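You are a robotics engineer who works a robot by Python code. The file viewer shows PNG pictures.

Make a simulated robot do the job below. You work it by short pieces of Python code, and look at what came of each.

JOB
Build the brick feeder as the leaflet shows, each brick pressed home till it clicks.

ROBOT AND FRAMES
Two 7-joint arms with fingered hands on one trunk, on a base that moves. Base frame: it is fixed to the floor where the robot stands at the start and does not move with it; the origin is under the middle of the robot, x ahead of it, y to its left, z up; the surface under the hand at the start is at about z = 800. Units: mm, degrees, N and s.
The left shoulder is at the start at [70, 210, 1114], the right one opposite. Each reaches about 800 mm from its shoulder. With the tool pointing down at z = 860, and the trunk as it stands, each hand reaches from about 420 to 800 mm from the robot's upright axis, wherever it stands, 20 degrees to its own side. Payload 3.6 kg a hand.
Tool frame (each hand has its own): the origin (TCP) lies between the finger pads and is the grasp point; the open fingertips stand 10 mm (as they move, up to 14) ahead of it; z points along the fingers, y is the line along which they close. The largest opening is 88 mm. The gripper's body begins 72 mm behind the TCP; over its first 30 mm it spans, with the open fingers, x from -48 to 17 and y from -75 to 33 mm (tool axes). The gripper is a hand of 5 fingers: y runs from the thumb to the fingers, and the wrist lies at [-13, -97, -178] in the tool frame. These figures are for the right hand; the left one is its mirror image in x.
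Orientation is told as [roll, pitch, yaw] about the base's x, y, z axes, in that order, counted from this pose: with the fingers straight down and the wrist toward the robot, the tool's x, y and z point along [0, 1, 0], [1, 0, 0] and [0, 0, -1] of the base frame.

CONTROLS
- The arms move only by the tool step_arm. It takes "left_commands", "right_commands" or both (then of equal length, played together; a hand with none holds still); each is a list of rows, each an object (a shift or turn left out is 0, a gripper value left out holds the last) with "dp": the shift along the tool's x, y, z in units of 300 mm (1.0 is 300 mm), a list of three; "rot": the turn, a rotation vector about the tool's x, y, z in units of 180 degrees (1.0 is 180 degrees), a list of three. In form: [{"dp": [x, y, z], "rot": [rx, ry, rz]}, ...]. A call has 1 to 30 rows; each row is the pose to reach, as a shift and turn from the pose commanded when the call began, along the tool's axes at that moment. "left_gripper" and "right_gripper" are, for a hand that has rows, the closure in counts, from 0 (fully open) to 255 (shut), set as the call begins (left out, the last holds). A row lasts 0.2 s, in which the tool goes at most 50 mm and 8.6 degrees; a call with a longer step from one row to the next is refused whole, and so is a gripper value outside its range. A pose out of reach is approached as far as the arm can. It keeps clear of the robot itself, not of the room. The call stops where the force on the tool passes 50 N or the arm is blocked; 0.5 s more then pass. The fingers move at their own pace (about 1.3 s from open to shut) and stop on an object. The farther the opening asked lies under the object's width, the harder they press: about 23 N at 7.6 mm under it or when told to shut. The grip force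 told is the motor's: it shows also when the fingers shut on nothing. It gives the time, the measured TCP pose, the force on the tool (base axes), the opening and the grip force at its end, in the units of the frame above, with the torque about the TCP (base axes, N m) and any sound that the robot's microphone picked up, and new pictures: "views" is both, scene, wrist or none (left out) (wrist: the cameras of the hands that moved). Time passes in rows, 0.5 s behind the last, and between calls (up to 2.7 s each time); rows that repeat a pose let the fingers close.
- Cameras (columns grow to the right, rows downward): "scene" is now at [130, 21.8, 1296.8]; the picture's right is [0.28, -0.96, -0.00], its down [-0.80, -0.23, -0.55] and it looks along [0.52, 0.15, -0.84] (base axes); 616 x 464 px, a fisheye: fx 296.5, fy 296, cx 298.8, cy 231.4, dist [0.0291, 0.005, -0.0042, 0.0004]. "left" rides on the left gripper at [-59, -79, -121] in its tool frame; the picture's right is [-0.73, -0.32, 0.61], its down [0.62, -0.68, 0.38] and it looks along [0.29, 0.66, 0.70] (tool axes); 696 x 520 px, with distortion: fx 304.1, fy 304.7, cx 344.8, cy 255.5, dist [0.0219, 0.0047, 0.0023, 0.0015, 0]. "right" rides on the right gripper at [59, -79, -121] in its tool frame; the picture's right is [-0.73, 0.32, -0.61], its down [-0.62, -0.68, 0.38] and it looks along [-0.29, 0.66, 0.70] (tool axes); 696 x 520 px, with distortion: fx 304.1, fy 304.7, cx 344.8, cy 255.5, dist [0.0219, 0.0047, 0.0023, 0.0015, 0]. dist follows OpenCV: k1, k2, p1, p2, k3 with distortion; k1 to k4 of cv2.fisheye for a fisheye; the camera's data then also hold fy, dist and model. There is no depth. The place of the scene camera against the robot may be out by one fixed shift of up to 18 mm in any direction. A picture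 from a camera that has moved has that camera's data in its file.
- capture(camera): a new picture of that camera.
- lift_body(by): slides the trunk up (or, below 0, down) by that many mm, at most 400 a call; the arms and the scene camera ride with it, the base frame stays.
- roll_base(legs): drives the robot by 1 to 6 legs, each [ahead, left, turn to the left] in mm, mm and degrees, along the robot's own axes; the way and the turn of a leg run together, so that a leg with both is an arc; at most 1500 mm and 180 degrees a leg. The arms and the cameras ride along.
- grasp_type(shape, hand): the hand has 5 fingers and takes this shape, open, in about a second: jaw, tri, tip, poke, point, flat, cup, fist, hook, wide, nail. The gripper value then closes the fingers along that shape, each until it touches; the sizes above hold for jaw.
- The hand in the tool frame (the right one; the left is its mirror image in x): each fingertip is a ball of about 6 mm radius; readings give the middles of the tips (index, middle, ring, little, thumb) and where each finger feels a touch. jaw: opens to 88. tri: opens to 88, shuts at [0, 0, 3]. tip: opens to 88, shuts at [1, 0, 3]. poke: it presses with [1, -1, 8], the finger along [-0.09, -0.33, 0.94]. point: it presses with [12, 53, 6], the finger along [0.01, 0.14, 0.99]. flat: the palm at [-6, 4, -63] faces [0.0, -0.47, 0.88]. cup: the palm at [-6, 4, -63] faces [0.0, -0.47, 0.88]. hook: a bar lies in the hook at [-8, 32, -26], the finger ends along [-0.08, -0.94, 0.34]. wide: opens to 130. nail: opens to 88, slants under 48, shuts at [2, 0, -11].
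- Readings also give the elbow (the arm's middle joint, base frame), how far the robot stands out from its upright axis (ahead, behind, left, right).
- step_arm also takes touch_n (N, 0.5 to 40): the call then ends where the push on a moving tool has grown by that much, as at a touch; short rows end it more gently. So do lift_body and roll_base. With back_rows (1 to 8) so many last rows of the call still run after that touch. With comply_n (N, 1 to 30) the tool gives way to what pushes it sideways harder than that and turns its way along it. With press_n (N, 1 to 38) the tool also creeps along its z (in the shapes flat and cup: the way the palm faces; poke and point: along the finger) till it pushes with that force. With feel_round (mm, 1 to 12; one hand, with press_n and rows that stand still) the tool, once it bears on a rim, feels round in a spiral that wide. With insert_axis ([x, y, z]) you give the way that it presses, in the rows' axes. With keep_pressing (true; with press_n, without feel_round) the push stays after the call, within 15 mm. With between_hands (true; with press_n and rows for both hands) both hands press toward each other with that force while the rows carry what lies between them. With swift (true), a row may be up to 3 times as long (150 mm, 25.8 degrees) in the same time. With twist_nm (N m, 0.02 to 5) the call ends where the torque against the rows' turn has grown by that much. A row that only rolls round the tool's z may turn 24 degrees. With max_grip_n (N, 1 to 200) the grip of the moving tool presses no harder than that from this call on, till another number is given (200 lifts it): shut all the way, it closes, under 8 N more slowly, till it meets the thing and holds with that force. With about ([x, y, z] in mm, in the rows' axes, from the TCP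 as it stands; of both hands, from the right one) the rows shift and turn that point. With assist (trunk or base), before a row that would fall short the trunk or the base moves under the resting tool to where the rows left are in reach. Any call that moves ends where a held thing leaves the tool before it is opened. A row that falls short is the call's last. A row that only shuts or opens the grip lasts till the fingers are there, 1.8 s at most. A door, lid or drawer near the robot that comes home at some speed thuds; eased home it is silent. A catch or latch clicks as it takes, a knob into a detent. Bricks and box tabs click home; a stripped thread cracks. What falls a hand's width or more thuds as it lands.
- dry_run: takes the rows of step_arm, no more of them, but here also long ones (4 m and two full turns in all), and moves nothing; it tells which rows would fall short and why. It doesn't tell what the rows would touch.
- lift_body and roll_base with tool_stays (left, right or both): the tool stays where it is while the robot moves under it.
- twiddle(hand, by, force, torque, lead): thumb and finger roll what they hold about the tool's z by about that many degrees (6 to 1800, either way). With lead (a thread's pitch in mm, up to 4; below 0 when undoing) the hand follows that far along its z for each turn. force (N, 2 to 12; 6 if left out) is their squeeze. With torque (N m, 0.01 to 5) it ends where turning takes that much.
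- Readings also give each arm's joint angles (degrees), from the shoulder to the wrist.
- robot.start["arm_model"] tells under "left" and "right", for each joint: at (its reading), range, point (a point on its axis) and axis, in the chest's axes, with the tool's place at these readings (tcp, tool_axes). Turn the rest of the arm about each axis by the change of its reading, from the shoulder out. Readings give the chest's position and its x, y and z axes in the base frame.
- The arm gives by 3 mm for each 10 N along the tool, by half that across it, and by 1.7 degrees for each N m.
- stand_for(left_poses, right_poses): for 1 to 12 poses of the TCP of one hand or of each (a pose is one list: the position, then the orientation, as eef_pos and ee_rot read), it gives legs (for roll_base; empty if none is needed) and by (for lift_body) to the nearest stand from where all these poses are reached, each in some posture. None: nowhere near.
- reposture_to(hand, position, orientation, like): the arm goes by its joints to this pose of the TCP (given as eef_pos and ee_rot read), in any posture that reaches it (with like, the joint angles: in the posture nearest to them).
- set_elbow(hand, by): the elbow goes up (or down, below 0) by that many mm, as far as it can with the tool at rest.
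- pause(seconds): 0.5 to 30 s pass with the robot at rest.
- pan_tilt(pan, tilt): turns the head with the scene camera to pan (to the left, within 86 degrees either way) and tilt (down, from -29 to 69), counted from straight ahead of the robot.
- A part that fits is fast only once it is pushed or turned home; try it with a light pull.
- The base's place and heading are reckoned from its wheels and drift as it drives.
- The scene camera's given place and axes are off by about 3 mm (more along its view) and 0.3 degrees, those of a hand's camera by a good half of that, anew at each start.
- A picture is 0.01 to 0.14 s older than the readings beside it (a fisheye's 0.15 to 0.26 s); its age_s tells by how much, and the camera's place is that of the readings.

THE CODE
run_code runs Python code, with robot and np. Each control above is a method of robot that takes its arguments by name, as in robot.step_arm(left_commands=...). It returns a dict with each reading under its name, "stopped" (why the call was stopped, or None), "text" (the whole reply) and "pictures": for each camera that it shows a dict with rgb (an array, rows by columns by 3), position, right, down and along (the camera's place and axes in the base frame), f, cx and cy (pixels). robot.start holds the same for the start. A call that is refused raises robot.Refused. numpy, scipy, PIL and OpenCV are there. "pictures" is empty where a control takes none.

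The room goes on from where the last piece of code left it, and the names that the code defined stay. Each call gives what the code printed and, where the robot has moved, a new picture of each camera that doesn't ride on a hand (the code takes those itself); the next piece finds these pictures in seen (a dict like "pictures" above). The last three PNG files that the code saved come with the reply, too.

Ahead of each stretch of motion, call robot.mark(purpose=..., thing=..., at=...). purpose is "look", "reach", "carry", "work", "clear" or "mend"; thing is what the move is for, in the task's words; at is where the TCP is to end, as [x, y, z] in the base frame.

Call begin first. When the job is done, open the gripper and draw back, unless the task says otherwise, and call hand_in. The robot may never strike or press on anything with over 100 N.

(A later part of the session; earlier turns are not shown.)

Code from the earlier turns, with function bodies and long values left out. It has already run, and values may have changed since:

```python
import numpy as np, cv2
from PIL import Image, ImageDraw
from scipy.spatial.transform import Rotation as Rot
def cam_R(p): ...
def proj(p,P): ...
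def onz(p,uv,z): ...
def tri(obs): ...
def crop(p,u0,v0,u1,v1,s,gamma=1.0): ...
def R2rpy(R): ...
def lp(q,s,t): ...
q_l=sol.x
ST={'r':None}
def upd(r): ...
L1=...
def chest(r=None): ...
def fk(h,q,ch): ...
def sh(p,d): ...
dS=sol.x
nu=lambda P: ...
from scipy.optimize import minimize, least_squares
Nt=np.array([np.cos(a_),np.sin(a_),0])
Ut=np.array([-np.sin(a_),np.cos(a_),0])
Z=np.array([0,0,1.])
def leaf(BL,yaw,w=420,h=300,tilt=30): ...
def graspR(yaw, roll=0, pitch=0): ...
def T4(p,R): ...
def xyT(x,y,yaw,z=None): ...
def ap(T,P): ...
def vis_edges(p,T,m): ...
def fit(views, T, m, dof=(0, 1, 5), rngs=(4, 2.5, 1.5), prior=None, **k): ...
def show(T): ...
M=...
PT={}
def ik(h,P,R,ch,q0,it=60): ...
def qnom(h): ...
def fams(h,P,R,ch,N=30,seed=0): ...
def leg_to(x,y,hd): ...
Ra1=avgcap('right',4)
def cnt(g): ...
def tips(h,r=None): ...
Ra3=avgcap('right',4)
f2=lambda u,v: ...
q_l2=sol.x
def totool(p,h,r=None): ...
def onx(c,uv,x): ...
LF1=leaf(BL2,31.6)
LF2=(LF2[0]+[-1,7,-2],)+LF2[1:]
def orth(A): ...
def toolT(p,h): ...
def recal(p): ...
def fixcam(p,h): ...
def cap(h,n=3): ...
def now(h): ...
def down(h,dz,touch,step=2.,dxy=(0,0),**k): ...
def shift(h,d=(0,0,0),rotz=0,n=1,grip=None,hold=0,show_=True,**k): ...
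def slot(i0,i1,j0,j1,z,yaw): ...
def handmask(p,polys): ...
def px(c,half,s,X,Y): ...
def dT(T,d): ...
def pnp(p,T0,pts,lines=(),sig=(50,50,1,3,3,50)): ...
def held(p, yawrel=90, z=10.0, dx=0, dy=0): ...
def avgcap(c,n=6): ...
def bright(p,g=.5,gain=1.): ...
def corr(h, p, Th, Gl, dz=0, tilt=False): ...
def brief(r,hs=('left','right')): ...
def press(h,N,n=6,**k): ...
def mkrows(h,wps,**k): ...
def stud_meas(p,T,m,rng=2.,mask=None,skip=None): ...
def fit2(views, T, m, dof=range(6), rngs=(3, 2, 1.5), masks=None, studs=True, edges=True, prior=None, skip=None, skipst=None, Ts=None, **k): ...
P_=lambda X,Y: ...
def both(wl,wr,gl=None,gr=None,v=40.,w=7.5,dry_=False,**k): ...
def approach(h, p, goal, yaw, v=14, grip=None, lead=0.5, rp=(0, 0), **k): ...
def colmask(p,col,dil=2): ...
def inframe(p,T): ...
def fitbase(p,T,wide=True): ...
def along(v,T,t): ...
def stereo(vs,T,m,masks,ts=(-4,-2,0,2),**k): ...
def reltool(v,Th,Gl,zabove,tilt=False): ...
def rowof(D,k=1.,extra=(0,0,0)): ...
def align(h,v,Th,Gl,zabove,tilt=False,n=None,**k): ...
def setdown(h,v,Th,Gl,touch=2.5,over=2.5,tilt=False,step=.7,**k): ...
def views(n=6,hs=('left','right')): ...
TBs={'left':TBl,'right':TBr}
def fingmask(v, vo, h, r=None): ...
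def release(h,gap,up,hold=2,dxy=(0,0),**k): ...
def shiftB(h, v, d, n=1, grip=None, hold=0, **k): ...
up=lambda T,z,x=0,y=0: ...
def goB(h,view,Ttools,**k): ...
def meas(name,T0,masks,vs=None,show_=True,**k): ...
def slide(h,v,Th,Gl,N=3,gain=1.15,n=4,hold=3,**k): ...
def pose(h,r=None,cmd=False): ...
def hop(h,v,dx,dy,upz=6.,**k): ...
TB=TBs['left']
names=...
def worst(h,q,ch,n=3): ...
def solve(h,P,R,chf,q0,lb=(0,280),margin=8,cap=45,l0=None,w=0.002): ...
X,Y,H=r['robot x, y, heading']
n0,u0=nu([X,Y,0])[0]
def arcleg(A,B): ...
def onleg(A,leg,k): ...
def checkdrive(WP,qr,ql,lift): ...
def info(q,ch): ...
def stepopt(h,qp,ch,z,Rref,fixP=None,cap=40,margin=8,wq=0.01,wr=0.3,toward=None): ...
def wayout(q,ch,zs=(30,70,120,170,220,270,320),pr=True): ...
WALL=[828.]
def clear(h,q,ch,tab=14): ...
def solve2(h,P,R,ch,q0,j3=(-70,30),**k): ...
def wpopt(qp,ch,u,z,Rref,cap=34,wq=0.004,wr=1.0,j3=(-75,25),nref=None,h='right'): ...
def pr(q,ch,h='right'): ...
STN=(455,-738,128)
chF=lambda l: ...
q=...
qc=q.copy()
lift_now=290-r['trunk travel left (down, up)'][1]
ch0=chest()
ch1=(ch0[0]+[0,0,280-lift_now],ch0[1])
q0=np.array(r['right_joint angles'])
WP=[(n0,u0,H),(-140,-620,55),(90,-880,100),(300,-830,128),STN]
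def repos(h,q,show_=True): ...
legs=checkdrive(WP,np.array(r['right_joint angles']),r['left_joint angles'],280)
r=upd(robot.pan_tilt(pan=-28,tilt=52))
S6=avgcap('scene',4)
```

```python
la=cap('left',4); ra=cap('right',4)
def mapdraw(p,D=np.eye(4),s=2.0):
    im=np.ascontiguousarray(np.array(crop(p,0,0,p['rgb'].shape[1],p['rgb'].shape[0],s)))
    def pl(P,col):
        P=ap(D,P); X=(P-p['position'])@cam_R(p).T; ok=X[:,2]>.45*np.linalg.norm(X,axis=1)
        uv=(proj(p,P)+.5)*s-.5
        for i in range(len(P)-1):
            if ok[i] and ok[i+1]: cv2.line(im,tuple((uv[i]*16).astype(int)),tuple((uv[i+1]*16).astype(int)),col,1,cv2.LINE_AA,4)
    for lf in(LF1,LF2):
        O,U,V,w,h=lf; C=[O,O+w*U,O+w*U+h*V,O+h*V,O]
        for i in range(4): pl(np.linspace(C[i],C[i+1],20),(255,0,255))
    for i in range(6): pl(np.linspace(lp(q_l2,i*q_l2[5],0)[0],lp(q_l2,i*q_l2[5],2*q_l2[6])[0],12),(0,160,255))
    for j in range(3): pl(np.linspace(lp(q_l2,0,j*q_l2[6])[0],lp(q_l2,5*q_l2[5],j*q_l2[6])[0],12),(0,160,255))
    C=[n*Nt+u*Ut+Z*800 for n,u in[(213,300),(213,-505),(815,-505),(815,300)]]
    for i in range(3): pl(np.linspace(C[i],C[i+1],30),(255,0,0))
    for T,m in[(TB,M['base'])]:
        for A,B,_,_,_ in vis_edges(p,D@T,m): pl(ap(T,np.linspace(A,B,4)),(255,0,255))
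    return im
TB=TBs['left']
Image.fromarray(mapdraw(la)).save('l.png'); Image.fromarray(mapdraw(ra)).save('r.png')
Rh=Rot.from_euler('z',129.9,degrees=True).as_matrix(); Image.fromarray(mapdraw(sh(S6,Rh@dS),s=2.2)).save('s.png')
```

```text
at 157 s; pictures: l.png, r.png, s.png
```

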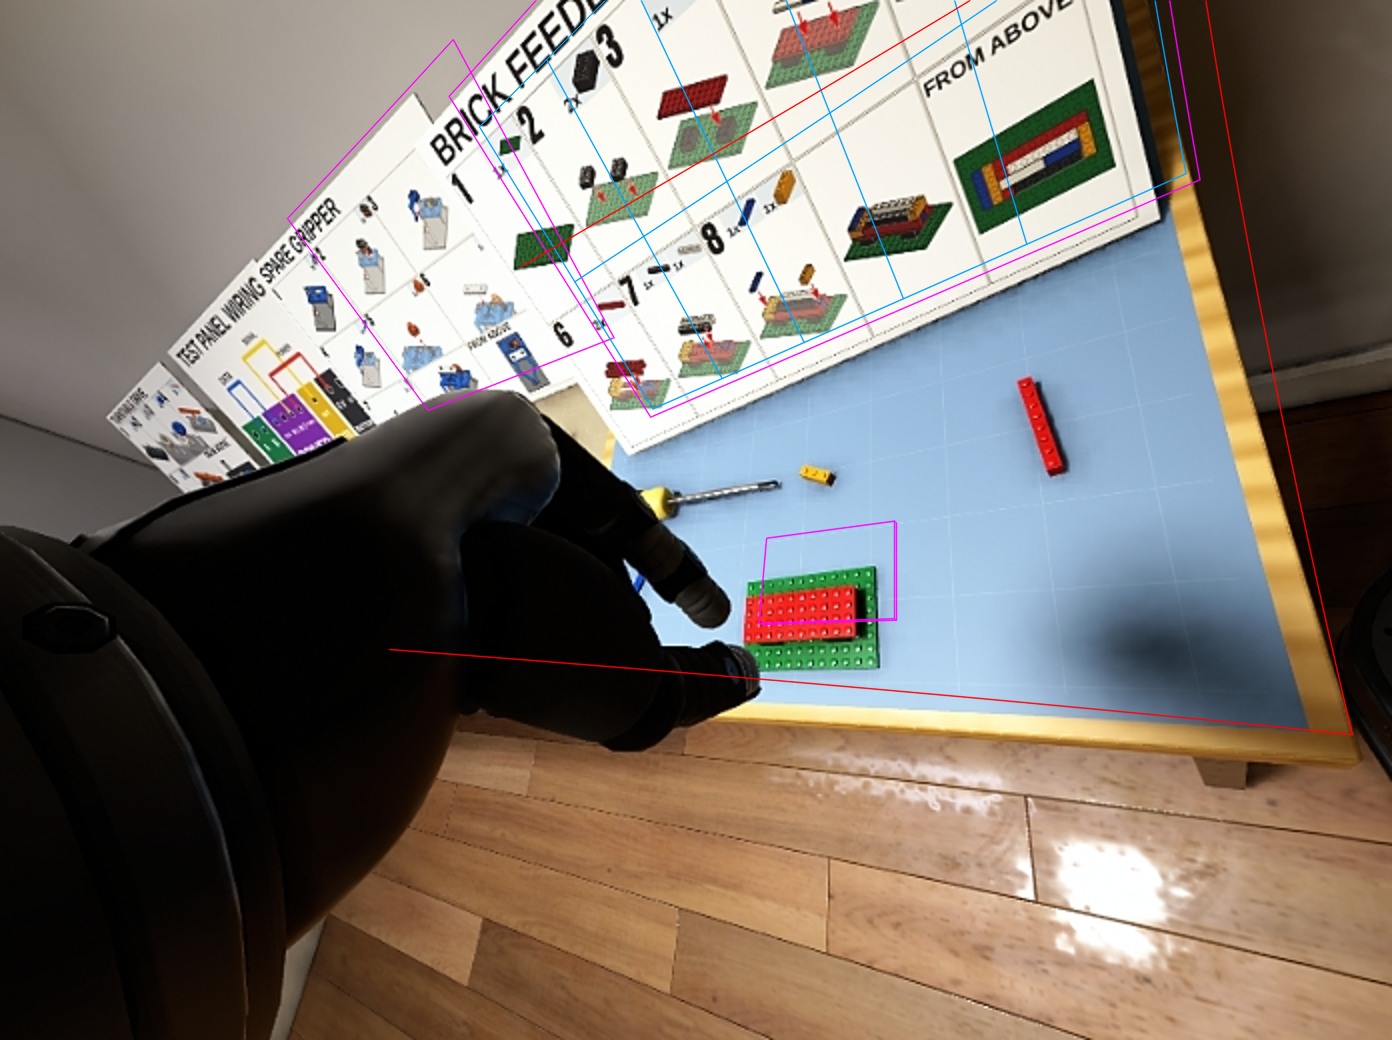

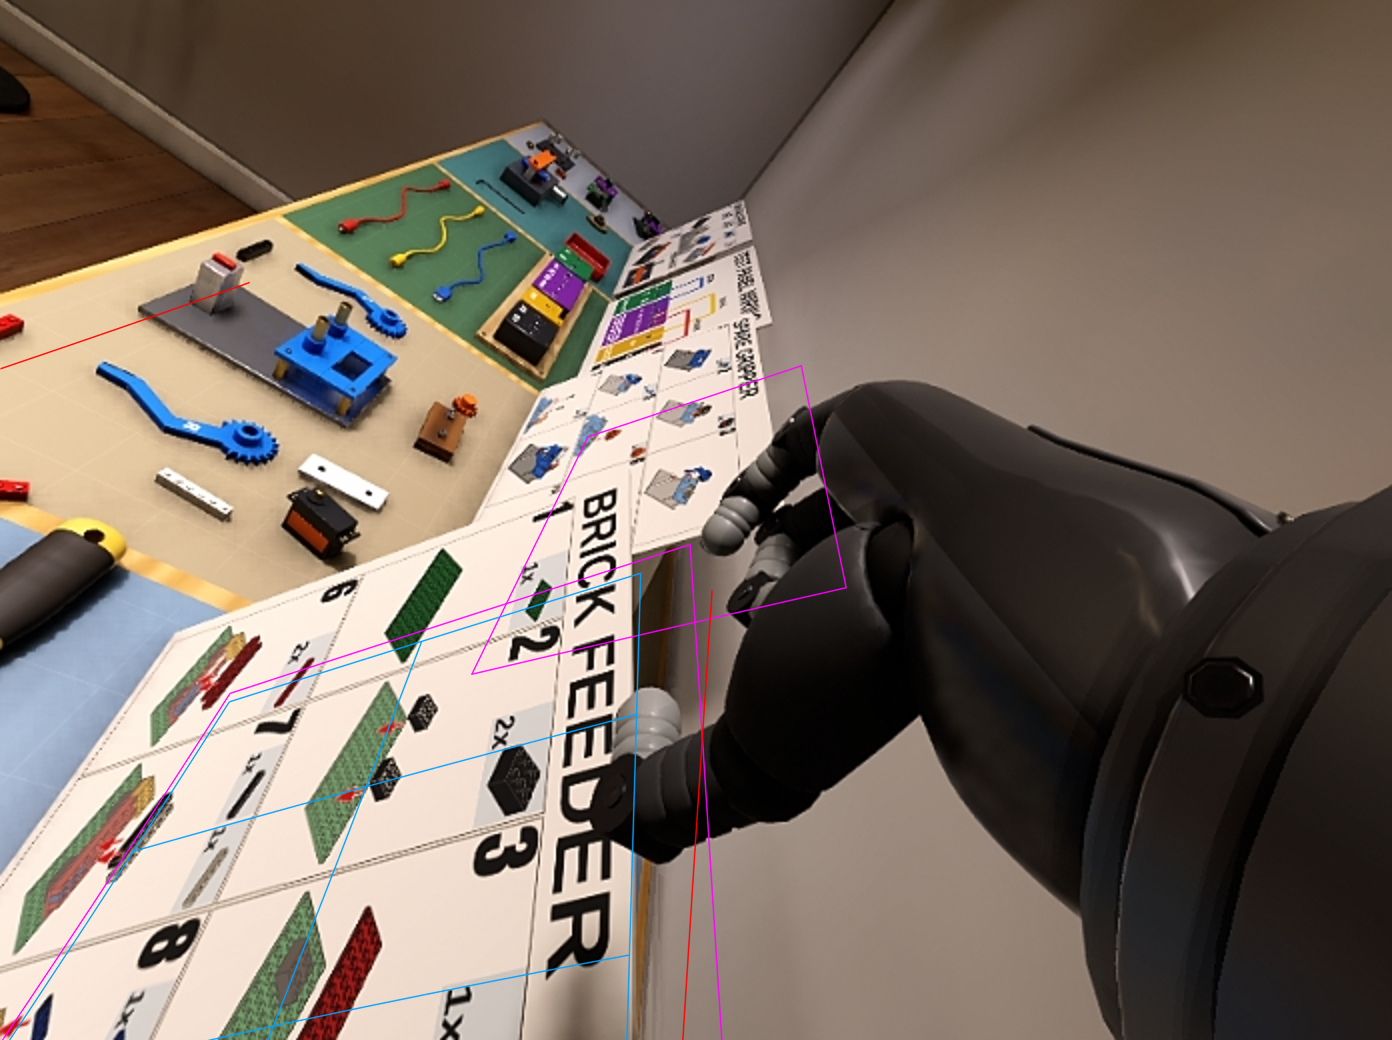

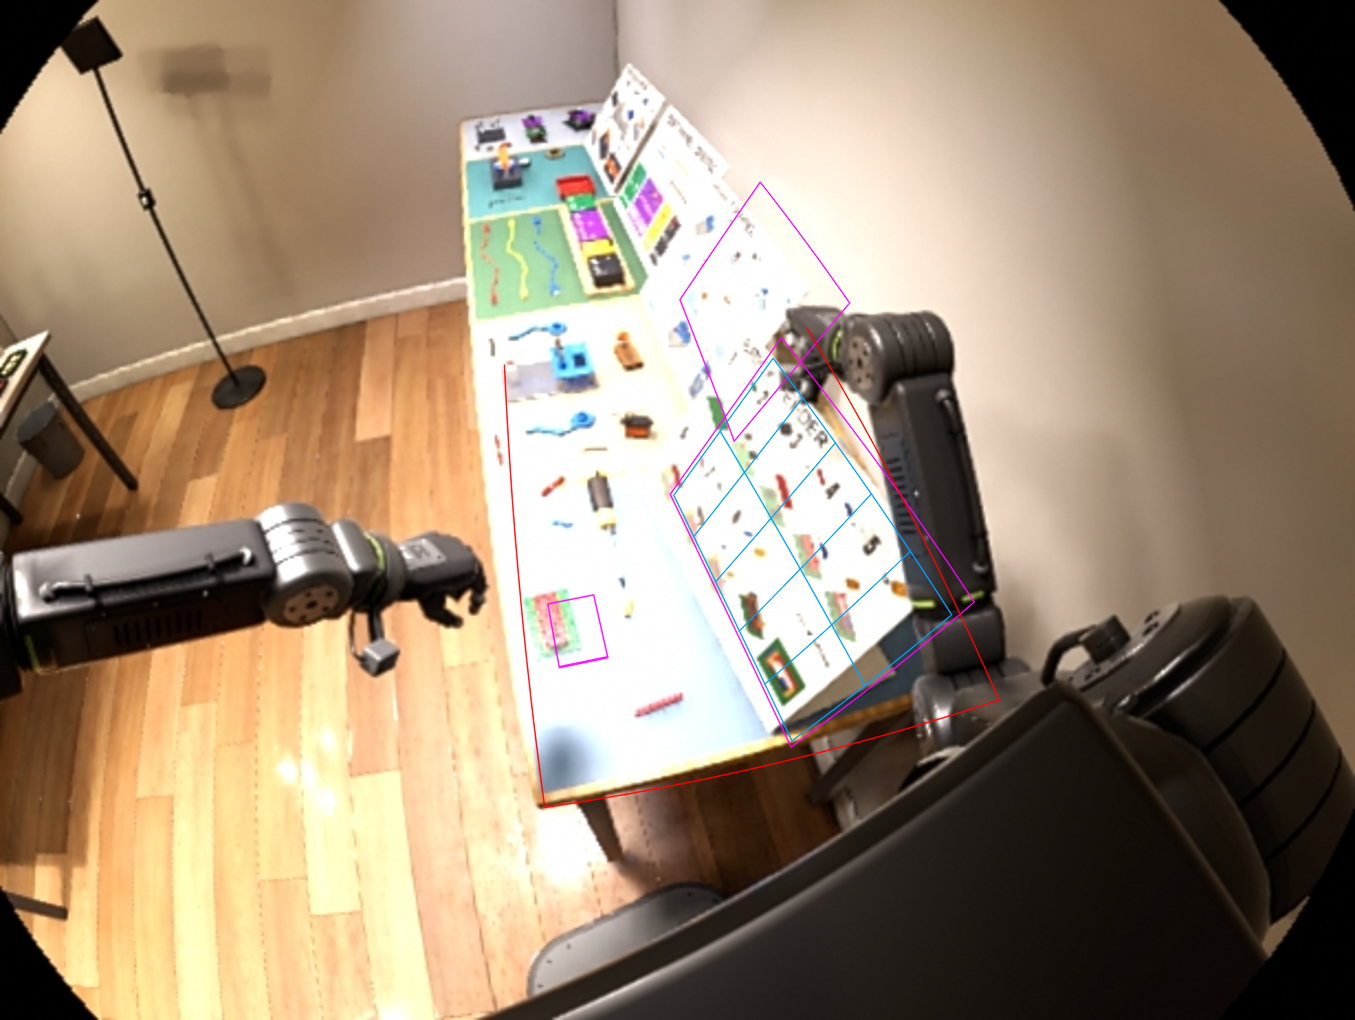

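```python
def gridP(i,j): return lp(q_l2,i*q_l2[5],j*q_l2[6])[0]
def solveD(obs,D0=np.eye(4)):
    f=lambda x:np.concatenate([proj(p,ap(xyT(x[0],x[1],x[2],x[3])@D0,P))-uv for p,uv,P in obs])
    s=least_squares(f,[0,0,0,0],loss='soft_l1'); D=xyT(*s.x)@D0; print('D',show(D),'res',np.abs(s.fun).reshape(-1,2).max(1).round(1)); return D
obs=[(la,f2(*uv),gridP(*ij)) for uv,ij in[((632,446),(0,0)),((698,416),(1,0)),((777,380),(2,0)),((873,337),(3,0)),((990,283),(4,0)),((1137,216),(5,0)),((690,228),(2,1)),((791,161),(3,1)),((914,77),(4,1))]]
obs2=[(ra,f2(*uv),gridP(*ij)) for uv,ij in[((572,507),(0,2)),((562,621),(1,2)),((542,817),(2,2)),((362,578),(0,1)),((313,703),(1,1)),((208,917),(2,1)),((84,775),(1,0))]]
D=solveD(obs); D=solveD(obs2); D=solveD(obs+obs2)
def chestM(r=None):
    c,R=chest(r); Di=np.linalg.inv(D); return ap(Di,c),Di[:3,:3]@R
def standM(r=None):
    X,Y,H=(r or ST['r'])['robot x, y, heading']; T=np.linalg.inv(D)@xyT(X,Y,H,0); return float(T[:3,3]@Nt),float(T[:3,3]@Ut),float(show(T)[5])
print(standM())
Image.fromarray(mapdraw(la,D)).save('l.png'); Image.fromarray(mapdraw(ra,D)).save('r.png')
pr(ST['r']['right_joint angles'],chestM())
S6s=inframe(sh(S6,Rh@dS),D)
for z in(250,350,450): print(z,[np.round((chestM()[1].T@(P-chestM()[0]))[:2]).tolist() for P in onz(S6s,[(241,440),(250,426),(300,403),(318,403),(328,408)],z)])
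print('legs',nu(onz(S6s,[(278,391),(371,364)],0)),'table corner',nu(onz(S6s,[(244.5,362),(400,324)],800)))
```

```text
D [-37.52 -18.56  -0.3    0.     0.     2.76] res [0.9 0.1 0.1 0.3 0.4 0.2 1.9 0.1 0.3]
D [-44.31 -14.63  -5.35   0.     0.     2.28] res [2.3 0.8 1.  2.  2.8 5.1 1.4]
D [-40.4  -26.14   0.73   0.     0.     3.23] res [2.4 1.8 1.4 0.8 0.7 1.8 1.7 0.8 0.6 4.9 4.  6.1 2.3 1.3 5.6 3.3]
(307.3084957268664, -835.7072114766926, 126.67)
     [  8  21  21 112  16 -70   9] [ 596. -223. 1130.] [  4. -18. 105.] hand18/LF1:68 fore0/LF1:73 hand19/LF1:75 fore1/LF1:76 fore2/LF1:82 el [ 598. -625. 1118.]
250 [[196.0, 190.0], [235.0, 130.0], [231.0, -102.0], [195.0, -168.0], [155.0, -194.0]]
350 [[191.0, 172.0], [227.0, 117.0], [224.0, -98.0], [190.0, -159.0], [153.0, -183.0]]
450 [[186.0, 155.0], [219.0, 104.0], [216.0, -93.0], [185.0, -149.0], [151.0, -171.0]]
legs [[ 269. -480.]
 [ 774. -473.]] table corner [[ 228. -497.]
 [ 663. -507.]]
at 157 s; pictures: l.png, r.png
```

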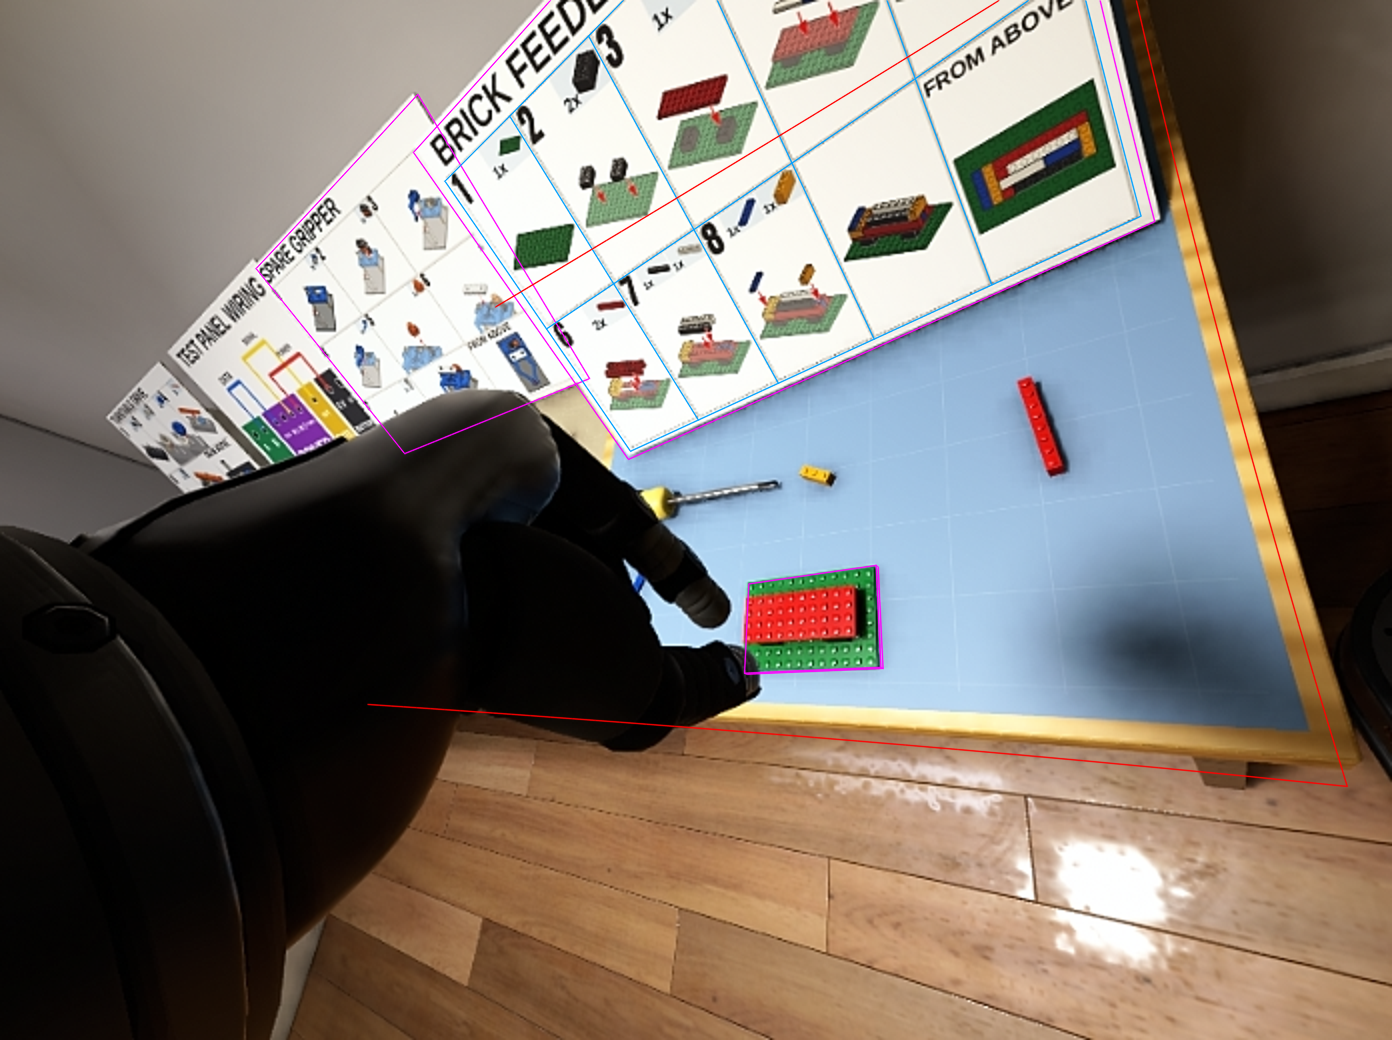

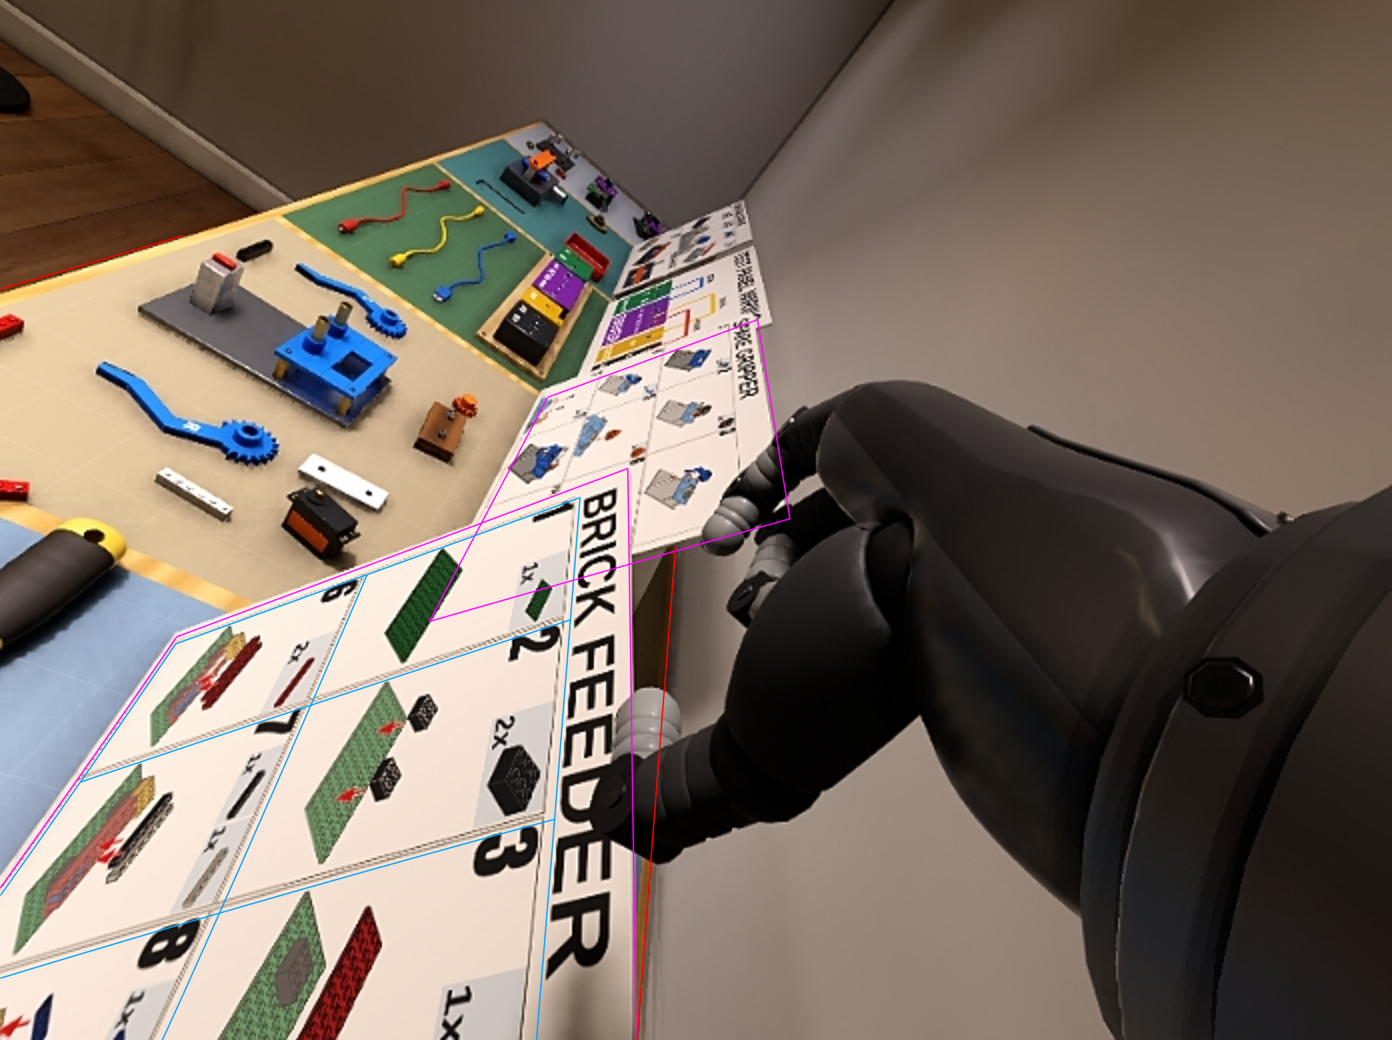

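```python
o1=[(fixcam(Ra1,'right'),f2(*uv),i,j) for uv,i,j in[((161,64),0,0),((317,222),1,0),((453,367),2,0),((573,492),3,0),((680,608),4,0),((660,151),2,1),((783,304),3,1),((1062,58),3,2),((1176,232),4,2),((1277,386),5,2)]]
o1+=[(fixcam(Ra3,'right'),f2(*uv),i,j) for uv,i,j in[((333,76),1,0),((512,275),2,0),((664,449),3,0),((968,186),3,1),((1105,378),4,1)]]
o2=[(la,f2(*uv),*ij) for uv,ij in[((632,446),(0,0)),((698,416),(1,0)),((777,380),(2,0)),((873,337),(3,0)),((990,283),(4,0)),((1137,216),(5,0)),((690,228),(2,1)),((791,161),(3,1)),((914,77),(4,1))]]
o2+=[(ra,f2(*uv),*ij) for uv,ij in[((572,507),(0,2)),((562,621),(1,2)),((542,817),(2,2)),((362,578),(0,1)),((313,703),(1,1)),((208,917),(2,1)),((84,775),(1,0))]]
def leaffit(o,x0):
    f=lambda x:np.concatenate([proj(p,lp([x[0],x[1],x[2],x[3],np.radians(30)],i*80.4,j*130.5)[0])-uv for p,uv,i,j in o])
    s=least_squares(f,x0,loss='soft_l1'); print(s.x[:3],np.degrees(s.x[3]),np.abs(s.fun).reshape(-1,2).max(1).round(1)); return s.x
x1=leaffit(o1,q_l2[:4]); x2=leaffit(o2,q_l2[:4]+[-45,0,0,.05]); leaffit(o2[:9],x2); leaffit(o2[9:],x2)
q_l2=np.r_[x1,np.radians(30),80.4,130.5]
LF1=leaf(lp(q_l2,-9,-7)[0],np.degrees(x1[3]))
Tl=lambda x:xyT(x[0],x[1],np.degrees(x[3]),0)
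D=Tl(x2)@np.linalg.inv(Tl(x1)); print(show(D),standM())
Dm=Tl(x1)@np.linalg.inv(Tl(q_l))   # first frame -> map
L1c=inframe(fixcam(dict(L1),'left'),np.linalg.inv(Dm))
for k,P,yw in[('slope',(729,197),15),('orange',(753,143),6)]:
    T,e=fit([L1c],xyT(*P,yw,798.5),M[k],rngs=(5,3,1.5)); print(k,show(T),nu(T[:3,3]),e); PT[k]=T
print('far edge',nu(onz(L1c,[(418,203),(416,450),(417,510)],800)))
lam,ram=inframe(la,D),inframe(ra,D)
print('near edge',nu(onz(lam,[f2(800,724),f2(1360,758)],800)),'end',nu(onz(lam,[f2(1200,245),f2(1300,570)],800)),'far',nu(onz(ram,[f2(668,620),f2(645,900)],800)))
print('LF2 TR',tri([(lam,f2(416,93)),(inframe(sh(S6,Rh@dS),D),(367.5,133))]),LF2[0]+420*LF2[1]+300*LF2[2])
```

```text
[452.   101.04 812.05] 31.767207500470032 [1.3 1.7 0.2 1.2 0.9 1.  1.5 1.  1.3 1.1 0.9 0.4 1.2 1.8 0.7]
[407.93  99.29 814.45] 34.402554023015234 [1.1 0.5 0.3 0.3 0.3 0.6 1.7 0.7 0.9 4.5 0.6 2.2 1.3 3.5 1.6 3.8]
[408.96 100.04 814.41] 34.29402263712919 [1.1 0.3 0.1 0.4 0.4 0.4 1.7 0.3 0.6]
[407.41 101.93 811.93] 34.01272088234152 [3.5 0.3 1.1 1.9 2.9 3.4 2.4]
[-38.95 -22.43   0.     0.     0.     2.64] (313.021142631999, -835.2059019608515, 127.26)
slope [723.82 199.02 798.5    0.     0.    16.11] [[ 744. -100.]] (0.21, 64)
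orange [751.75 146.22 798.5    0.     0.     6.79] [[ 749. -159.]] (0.09, 74)
far edge [[ 823. -504.]
 [ 817.  -39.]
 [ 814.   34.]]
near edge [[ 220. -273.]
 [ 226. -511.]] end [[ 494. -505.]
 [ 301. -510.]] far [[ 809.  171.]
 [ 812. -116.]]
LF2 TR (array([ 659.44,  296.19, 1064.99]), [1.2730044801814508, 1.273004480181509]) [ 665.68  298.14 1063.06]
at 157 s; pictures: none, as the robot has not moved
```

```python
LF2=(LF2[0]+[-4,-2,0],)+LF2[1:]; WALL[0]=829
STN=(447,-722,128)
legs=checkdrive([standM(),STN],np.array(ST['r']['right_joint angles']),ST['r']['left_joint angles'],280)
```

```text
[[  76. -158.    1.]]
 n346 u-807 hd127 table 295 leg(x332,y-1) | R fore0/LF1:47 | L hand8/table:272
 n380 u-778 hd127 table 266 leg(x313,y37) | R fore0/LF1:38 | L hand8/table:272
 n413 u-750 hd127 table 238 leg(x294,y75) | R elbow/LF1:23 | L hand8/LF1:242
 n447 u-722 hd128 table 210 leg(x276,y114) | R elbow/LF1:24 | L hand8/LF1:211
at 157 s; pictures: none, as the robot has not moved
```

```python
r=upd(robot.roll_base(legs=legs)); brief(r,()); print(r['robot x, y, heading'],standM(),r['stands out'])
la=cap('left',4); ra=cap('right',4); S7=avgcap('scene',3)
Image.fromarray(mapdraw(la,D)).save('l.png'); Image.fromarray(mapdraw(ra,D)).save('r.png')
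Rh=Rot.from_euler('z',r['robot x, y, heading'][2],degrees=True).as_matrix(); Image.fromarray(mapdraw(sh(S7,Rh@dS),D,s=2.2)).save('s.png')
pr(r['right_joint angles'],chestM())
```

```text
t=159.1 stopped=None
[680.9, -481.5, 130.7] (450.38437282257854, -725.3183094328054, 128.06) [574.0, 267.0, 386.0, 475.0]
     [  8  21  21 112  16 -70   9] [ 721. -103. 1130.] [  4. -18. 107.] elbow/LF1:24 elbow/wall:36 up4/LF1:37 wr1/wall:40 up4/wall:41 el [ 733. -504. 1118.]
at 159 s; pictures: scene, l.png, r.png, s.png
```

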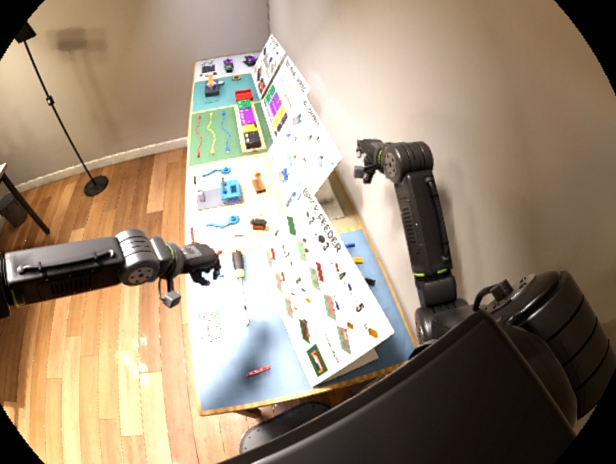

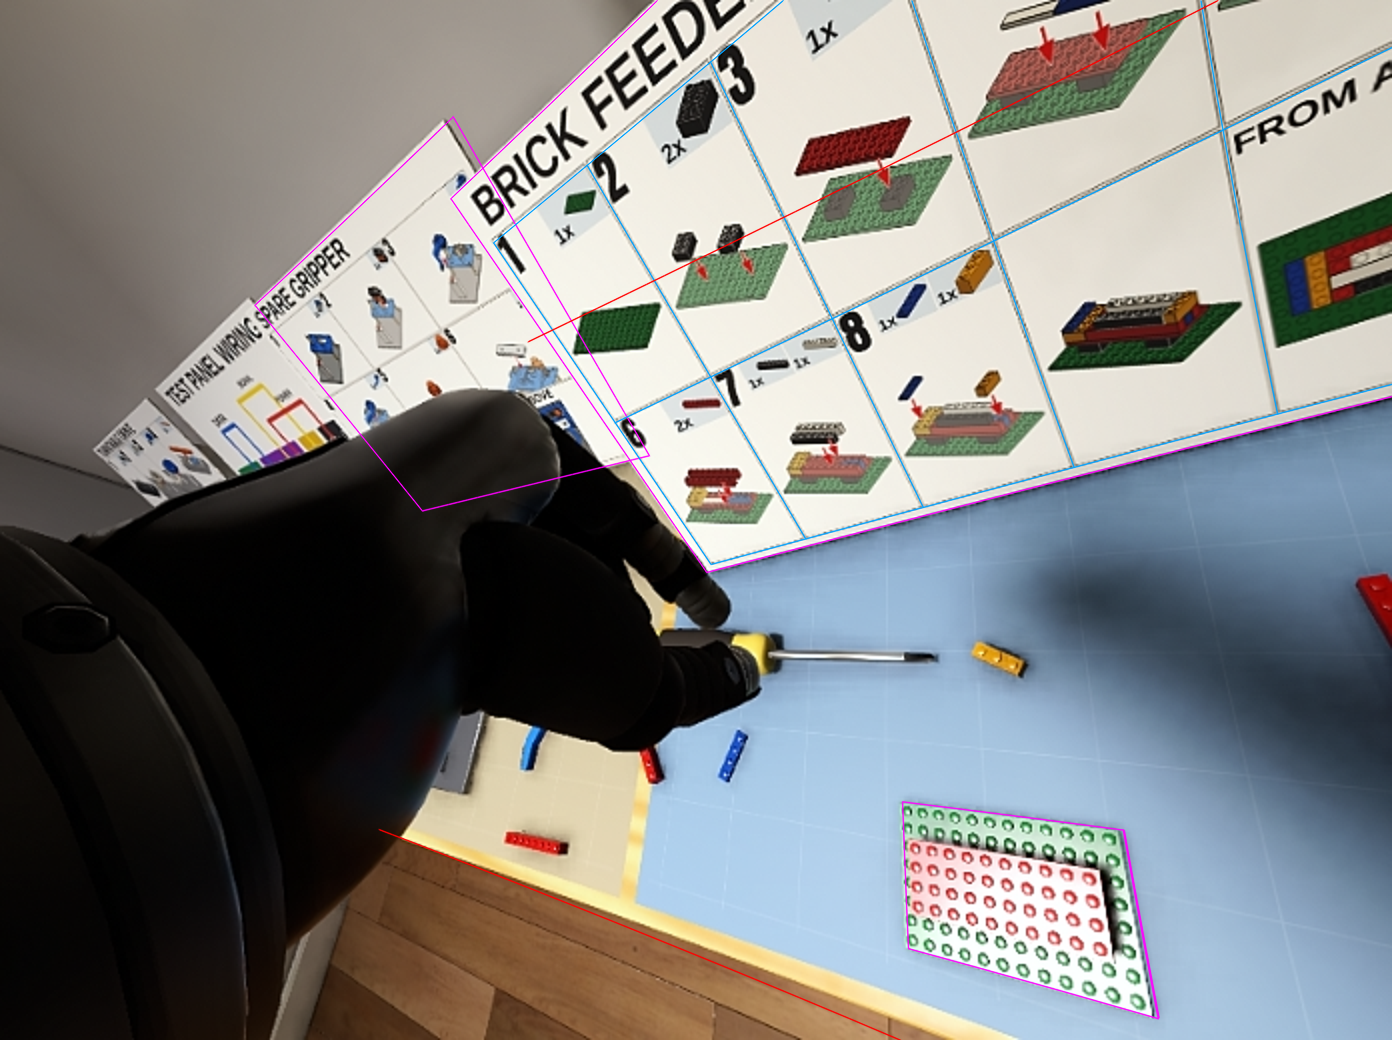

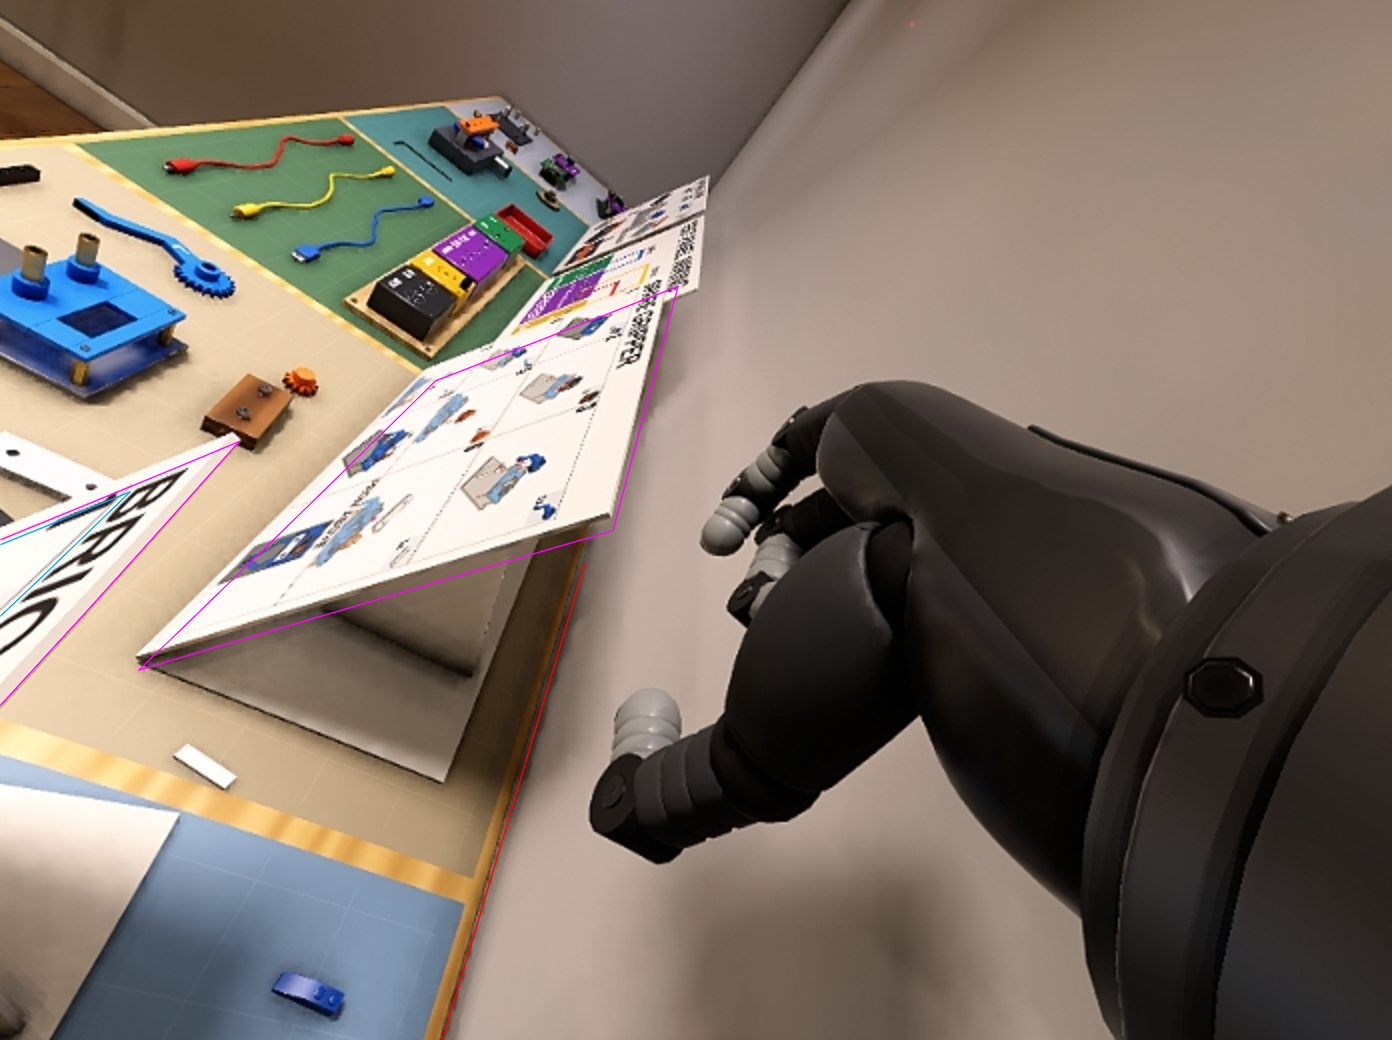

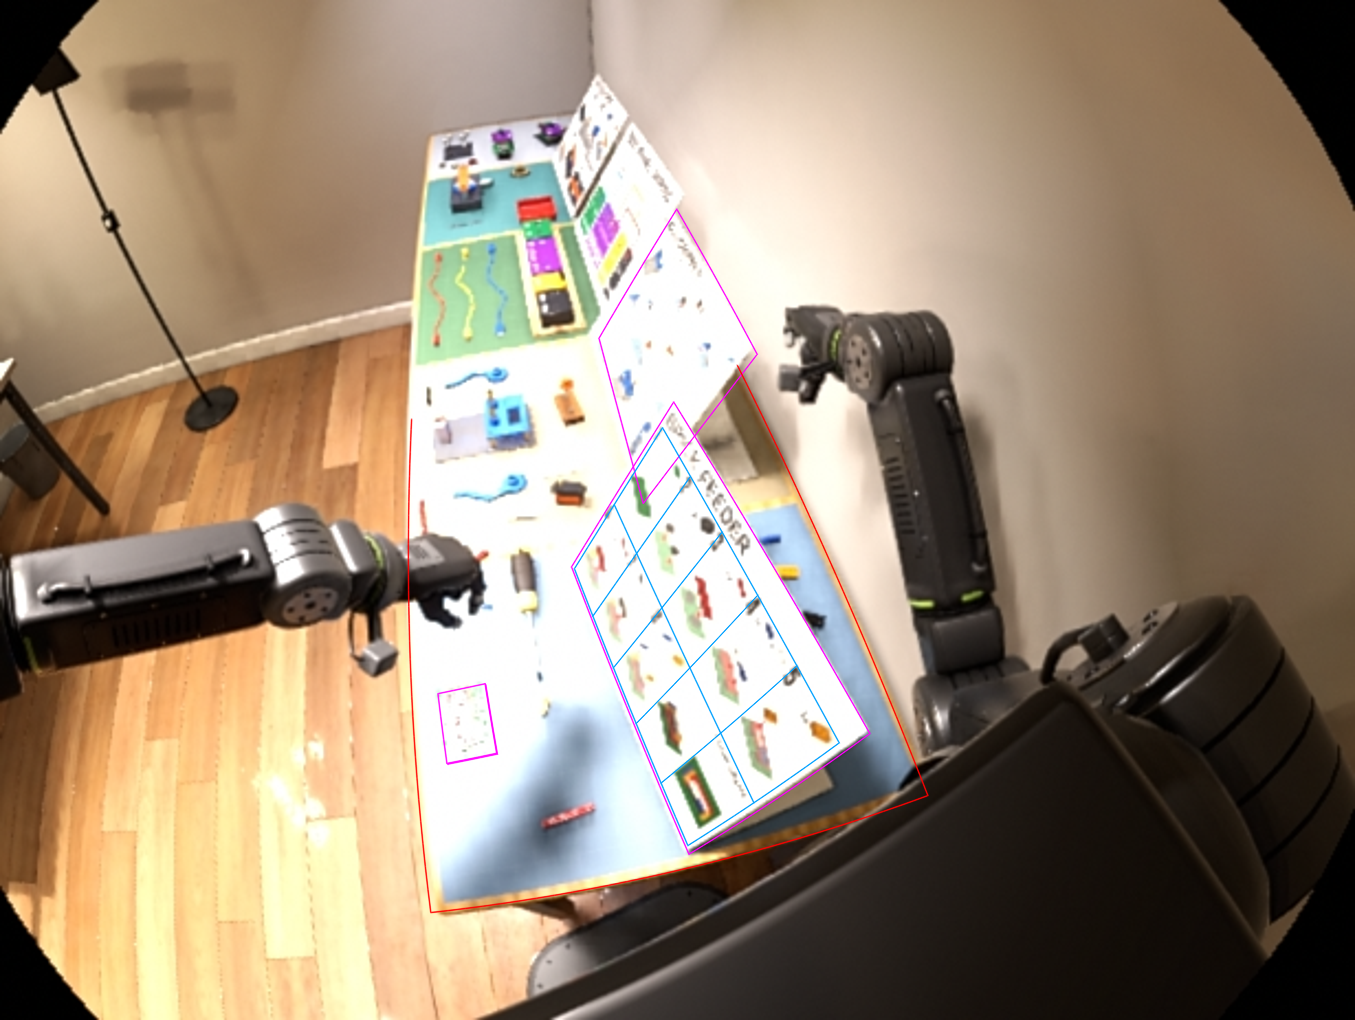

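```python
ram=inframe(ra,D)
c=onz(ram,[f2(205,766)],800)[0]
PT['tile'],e=fit([ram],xyT(c[0],c[1],11,799),M['tile'],rngs=(4,2,1.5)); print('tile',show(PT['tile']),nu(PT['tile'][:3,3]),e)
print('LF2 corners',nu(onz(ram,[f2(137,660),f2(443,781)],803)),'LF1 foot',nu(onz(ram,[f2(178,816)],803)), 'slope',nu(onz(ram,[f2(308,993)],805)))
chl=lambda l:(chestM()[0]+[0,0,l-(290-ST['r']['trunk travel left (down, up)'][1])],chestM()[1])
Pt=PT['tile'][:3,3]; yt=show(PT['tile'])[5]+90
for yw,roll in[(yt,20),(yt+3,16),(yt+5,12)]:
    qt,lt,c=solve2('right',Pt+[0,0,-3],graspR(yw,roll),chl,[49,35,-70,38,66,-22,34],w=0.01,j3=(-85,30)); print('tile',lt); pr(qt,chl(lt))
```

```text
tile [590.79 230.83 799.     0.     0.    10.28] [[634. -18.]] (0.24, 56)
LF2 corners [[571.  20.]
 [761.  23.]] LF1 foot [[639. -45.]] slope [[738. -99.]]
tile 189.16456339950363
     [ 47  34 -74  37  63 -16  47] [634. -18. 796.] [ 20.  -0. 100.] hand13/T:24 hand14/T:25 hand8/T:26 hand11/T:26 hand10/T:26 el [ 726. -366. 1125.]
tile 191.81885903539805
     [ 47  33 -73  35  63 -18  42] [634. -18. 796.] [ 16.  -0. 103.] hand21/LF1:23 elbow/LF1:23 hand13/T:25 hand8/T:26 hand5/LF2:27 el [ 718. -363. 1127.]
tile 197.59982506646648
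     [ 48  30 -73  32  61 -19  39] [634. -18. 796.] [ 12.  -0. 105.] hand21/LF1:18 elbow/LF1:18 hand5/LF2:22 fore1/LF1:26 fore2/LF1:26 el [ 706. -360. 1132.]
at 159 s; pictures: none, as the robot has not moved
```

```python
def chkseg(qa,qb,cha,chb=None,h='right',n=8):
    chb=chb or cha; w=(1e9,'')
    for k in np.linspace(0,1,n+1):
        ch=(cha[0]+k*(chb[0]-cha[0]),cha[1]); q=np.array(qa)+k*(np.array(qb)-np.array(qa)); c=clear(h,q,ch)[0][:3*len(names)].min()
        if c<w[0]: w=(c,'k=%.2f '%k+worst(h,q,ch,3))
    print('        seg',w[1])
Rt=graspR(yt+2,18); LT=192
qg,_,c=solve2('right',Pt+[0,0,-3],Rt,chl,qt,w=0.01,j3=(-85,30),lb=(LT,LT)); 
qh,_,c=solve2('right',Pt+[3,-1,22],Rt,chl,qg,w=0.01,j3=(-85,30),lb=(LT,LT))
q3=wpopt(qh,chl(LT),-45,850,graspR(106,8),wr=4,nref=700,j3=(-85,30))
q2=wpopt((q3+np.array(ST['r']['right_joint angles']))/2,chl(280),-75,1010,graspR(108,3,-8),wr=4)
q0=np.array(ST['r']['right_joint angles'])
pr(q0,chl(280)); chkseg(q0,q2,chl(280)); pr(q2,chl(280)); chkseg(q2,q3,chl(280)); pr(q3,chl(280)); chkseg(q3,q3,chl(280),chl(LT)); pr(q3,chl(LT)); chkseg(q3,qh,chl(LT)); pr(qh,chl(LT)); chkseg(qh,qg,chl(LT)); pr(qg,chl(LT))
print('direct'); chkseg(q0,q3,chl(280))
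```

```text
[  8  21  21 112  16 -70   9] [ 721. -103. 1130.] [  4. -18. 107.] elbow/LF1:24 elbow/wall:36 up4/LF1:37 wr1/wall:40 up4/wall:41 el [ 733. -504. 1118.]
        seg k=0.88 hand18/LF1:-6 hand9/LF1:-5 hand17/LF1:-4
     [ 24  28 -17  85  17 -70  34] [ 593.  -75. 1010.] [  4.   2. 109.] hand5/LF1:-6 hand17/LF1:-6 hand9/LF1:-6 hand6/LF1:-6 hand18/LF1:-3 el [ 733. -431. 1156.]
        seg k=0.25 hand2/LF1:-31 hand3/LF1:-21 hand16/LF1:-15
     [ 52  36 -56  36  57 -55  24] [710. -45. 938.] [ -0.  20. 102.] hand5/LF2:18 hand21/LF1:18 hand20/LF1:22 hand3/LF2:23 hand2/LF2:27 el [ 735. -350. 1245.]
        seg k=0.38 hand21/LF1:9 hand20/LF1:25 hand3/LF2:31
     [ 52  36 -56  36  57 -55  24] [710. -45. 850.] [ -0.  20. 102.] fore0/wall:33 elbow/wall:33 hand21/LF1:34 fore1/wall:38 up4/wall:38 el [ 735. -350. 1157.]
        seg k=1.00 hand21/LF1:15 elbow/wall:18 hand5/LF2:21
     [ 48  39 -73  47  54 -21  54] [636. -20. 821.] [ 18.  -0. 102.] hand21/LF1:15 elbow/wall:18 hand5/LF2:21 up4/wall:23 hand9/LF2:25 el [ 751. -368. 1140.]
        seg k=0.00 hand21/LF1:15 elbow/wall:18 hand5/LF2:21
     [ 48  33 -76  35  67 -16  42] [634. -18. 796.] [ 18.  -0. 102.] hand13/T:24 elbow/LF1:26 hand21/LF1:26 hand14/T:26 hand8/T:26 el [ 720. -363. 1129.]
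direct
        seg k=0.62 hand2/LF1:-27 hand3/LF1:-22 hand16/LF1:-18
at 159 s; pictures: none, as the robot has not moved
```

```python
def wp(n,u,z,yaw,roll,pitch,l,q0,**k):
    q,_,c=solve2('right',n*Nt+u*Ut+z*Z,graspR(yaw,roll,pitch),chl,q0,w=0.01,j3=(-85,30),lb=(l,l),**k); return q
def chain(lst):
    for i,(q,l) in enumerate(lst):
        if i: chkseg(lst[i-1][0],q,chl(lst[i-1][1]),chl(l))
        pr(q,chl(l))
qa=wp(738,-100,1000,110,-2,-5,280,[8,21,14,91,13,-64,4])
qb=wp(735,-70,925,110,0,0,280,[22,25,-5,60,13,-45,15])
qd=wp(680,-36,822,106,12,0,LT,qh)
qh=wp(637,-19,810,yt+2,18,0,LT,qg)
chain([(q0,280),(qa,280),(qb,280),(qb,LT),(qd,LT),(qh,LT),(qg,LT)])
print('direct'); chkseg(q0,qb,chl(280)); chkseg(qb,qh,chl(LT))
```

```text
[  8  21  21 112  16 -70   9] [ 721. -103. 1130.] [  4. -18. 107.] elbow/LF1:24 elbow/wall:36 up4/LF1:37 wr1/wall:40 up4/wall:41 el [ 733. -504. 1118.]
        seg k=0.00 elbow/LF1:24 elbow/wall:36 up4/LF1:37
     [  8  23  14  91  15 -63   5] [ 738. -100. 1000.] [ -2.  -5. 110.] elbow/wall:29 elbow/LF1:29 wr1/wall:32 up4/wall:34 fore0/wall:35 el [ 739. -501. 1121.]
        seg k=0.75 hand21/LF1:18 elbow/wall:25 hand20/LF1:29
     [ 18  28   1  66  21 -50   8] [735. -70. 925.] [  0.   0. 110.] hand21/LF1:23 elbow/wall:23 fore0/wall:27 up4/wall:28 wr1/wall:28 el [ 746. -457. 1145.]
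        seg k=0.88 elbow/LF1:12 up3/LF1:22 elbow/wall:23
     [ 18  28   1  66  21 -50   8] [735. -70. 837.] [  0.   0. 110.] elbow/LF1:12 up3/LF1:16 elbow/wall:23 up4/LF1:25 fore0/wall:27 el [ 746. -457. 1057.]
        seg k=0.00 elbow/LF1:12 up3/LF1:16 elbow/wall:23
     [ 29  33 -22  51  38 -37  22] [680. -36. 822.] [ 12.   0. 106.] elbow/wall:22 elbow/LF1:22 up4/wall:27 fore0/wall:30 up3/LF1:32 el [ 746. -414. 1088.]
        seg k=0.62 hand21/LF1:11 hand5/LF2:19 hand9/LF2:21
     [ 48  37 -75  42  60 -18  50] [637. -19. 810.] [ 18.   0. 102.] hand21/LF1:21 hand5/LF2:25 elbow/wall:30 hand9/LF2:31 up4/wall:35 el [ 739. -365. 1136.]
        seg k=0.00 hand21/LF1:21 hand5/LF2:25 elbow/wall:30
     [ 48  33 -76  35  67 -16  42] [634. -18. 796.] [ 18.  -0. 102.] hand13/T:24 elbow/LF1:26 hand21/LF1:26 hand14/T:26 hand8/T:26 el [ 720. -363. 1129.]
direct
        seg k=0.88 hand21/LF1:18 elbow/wall:25 hand20/LF1:28
        seg k=0.62 hand21/LF1:-9 hand20/LF1:5 hand8/LF2:11
at 159 s; pictures: none, as the robot has not moved
```

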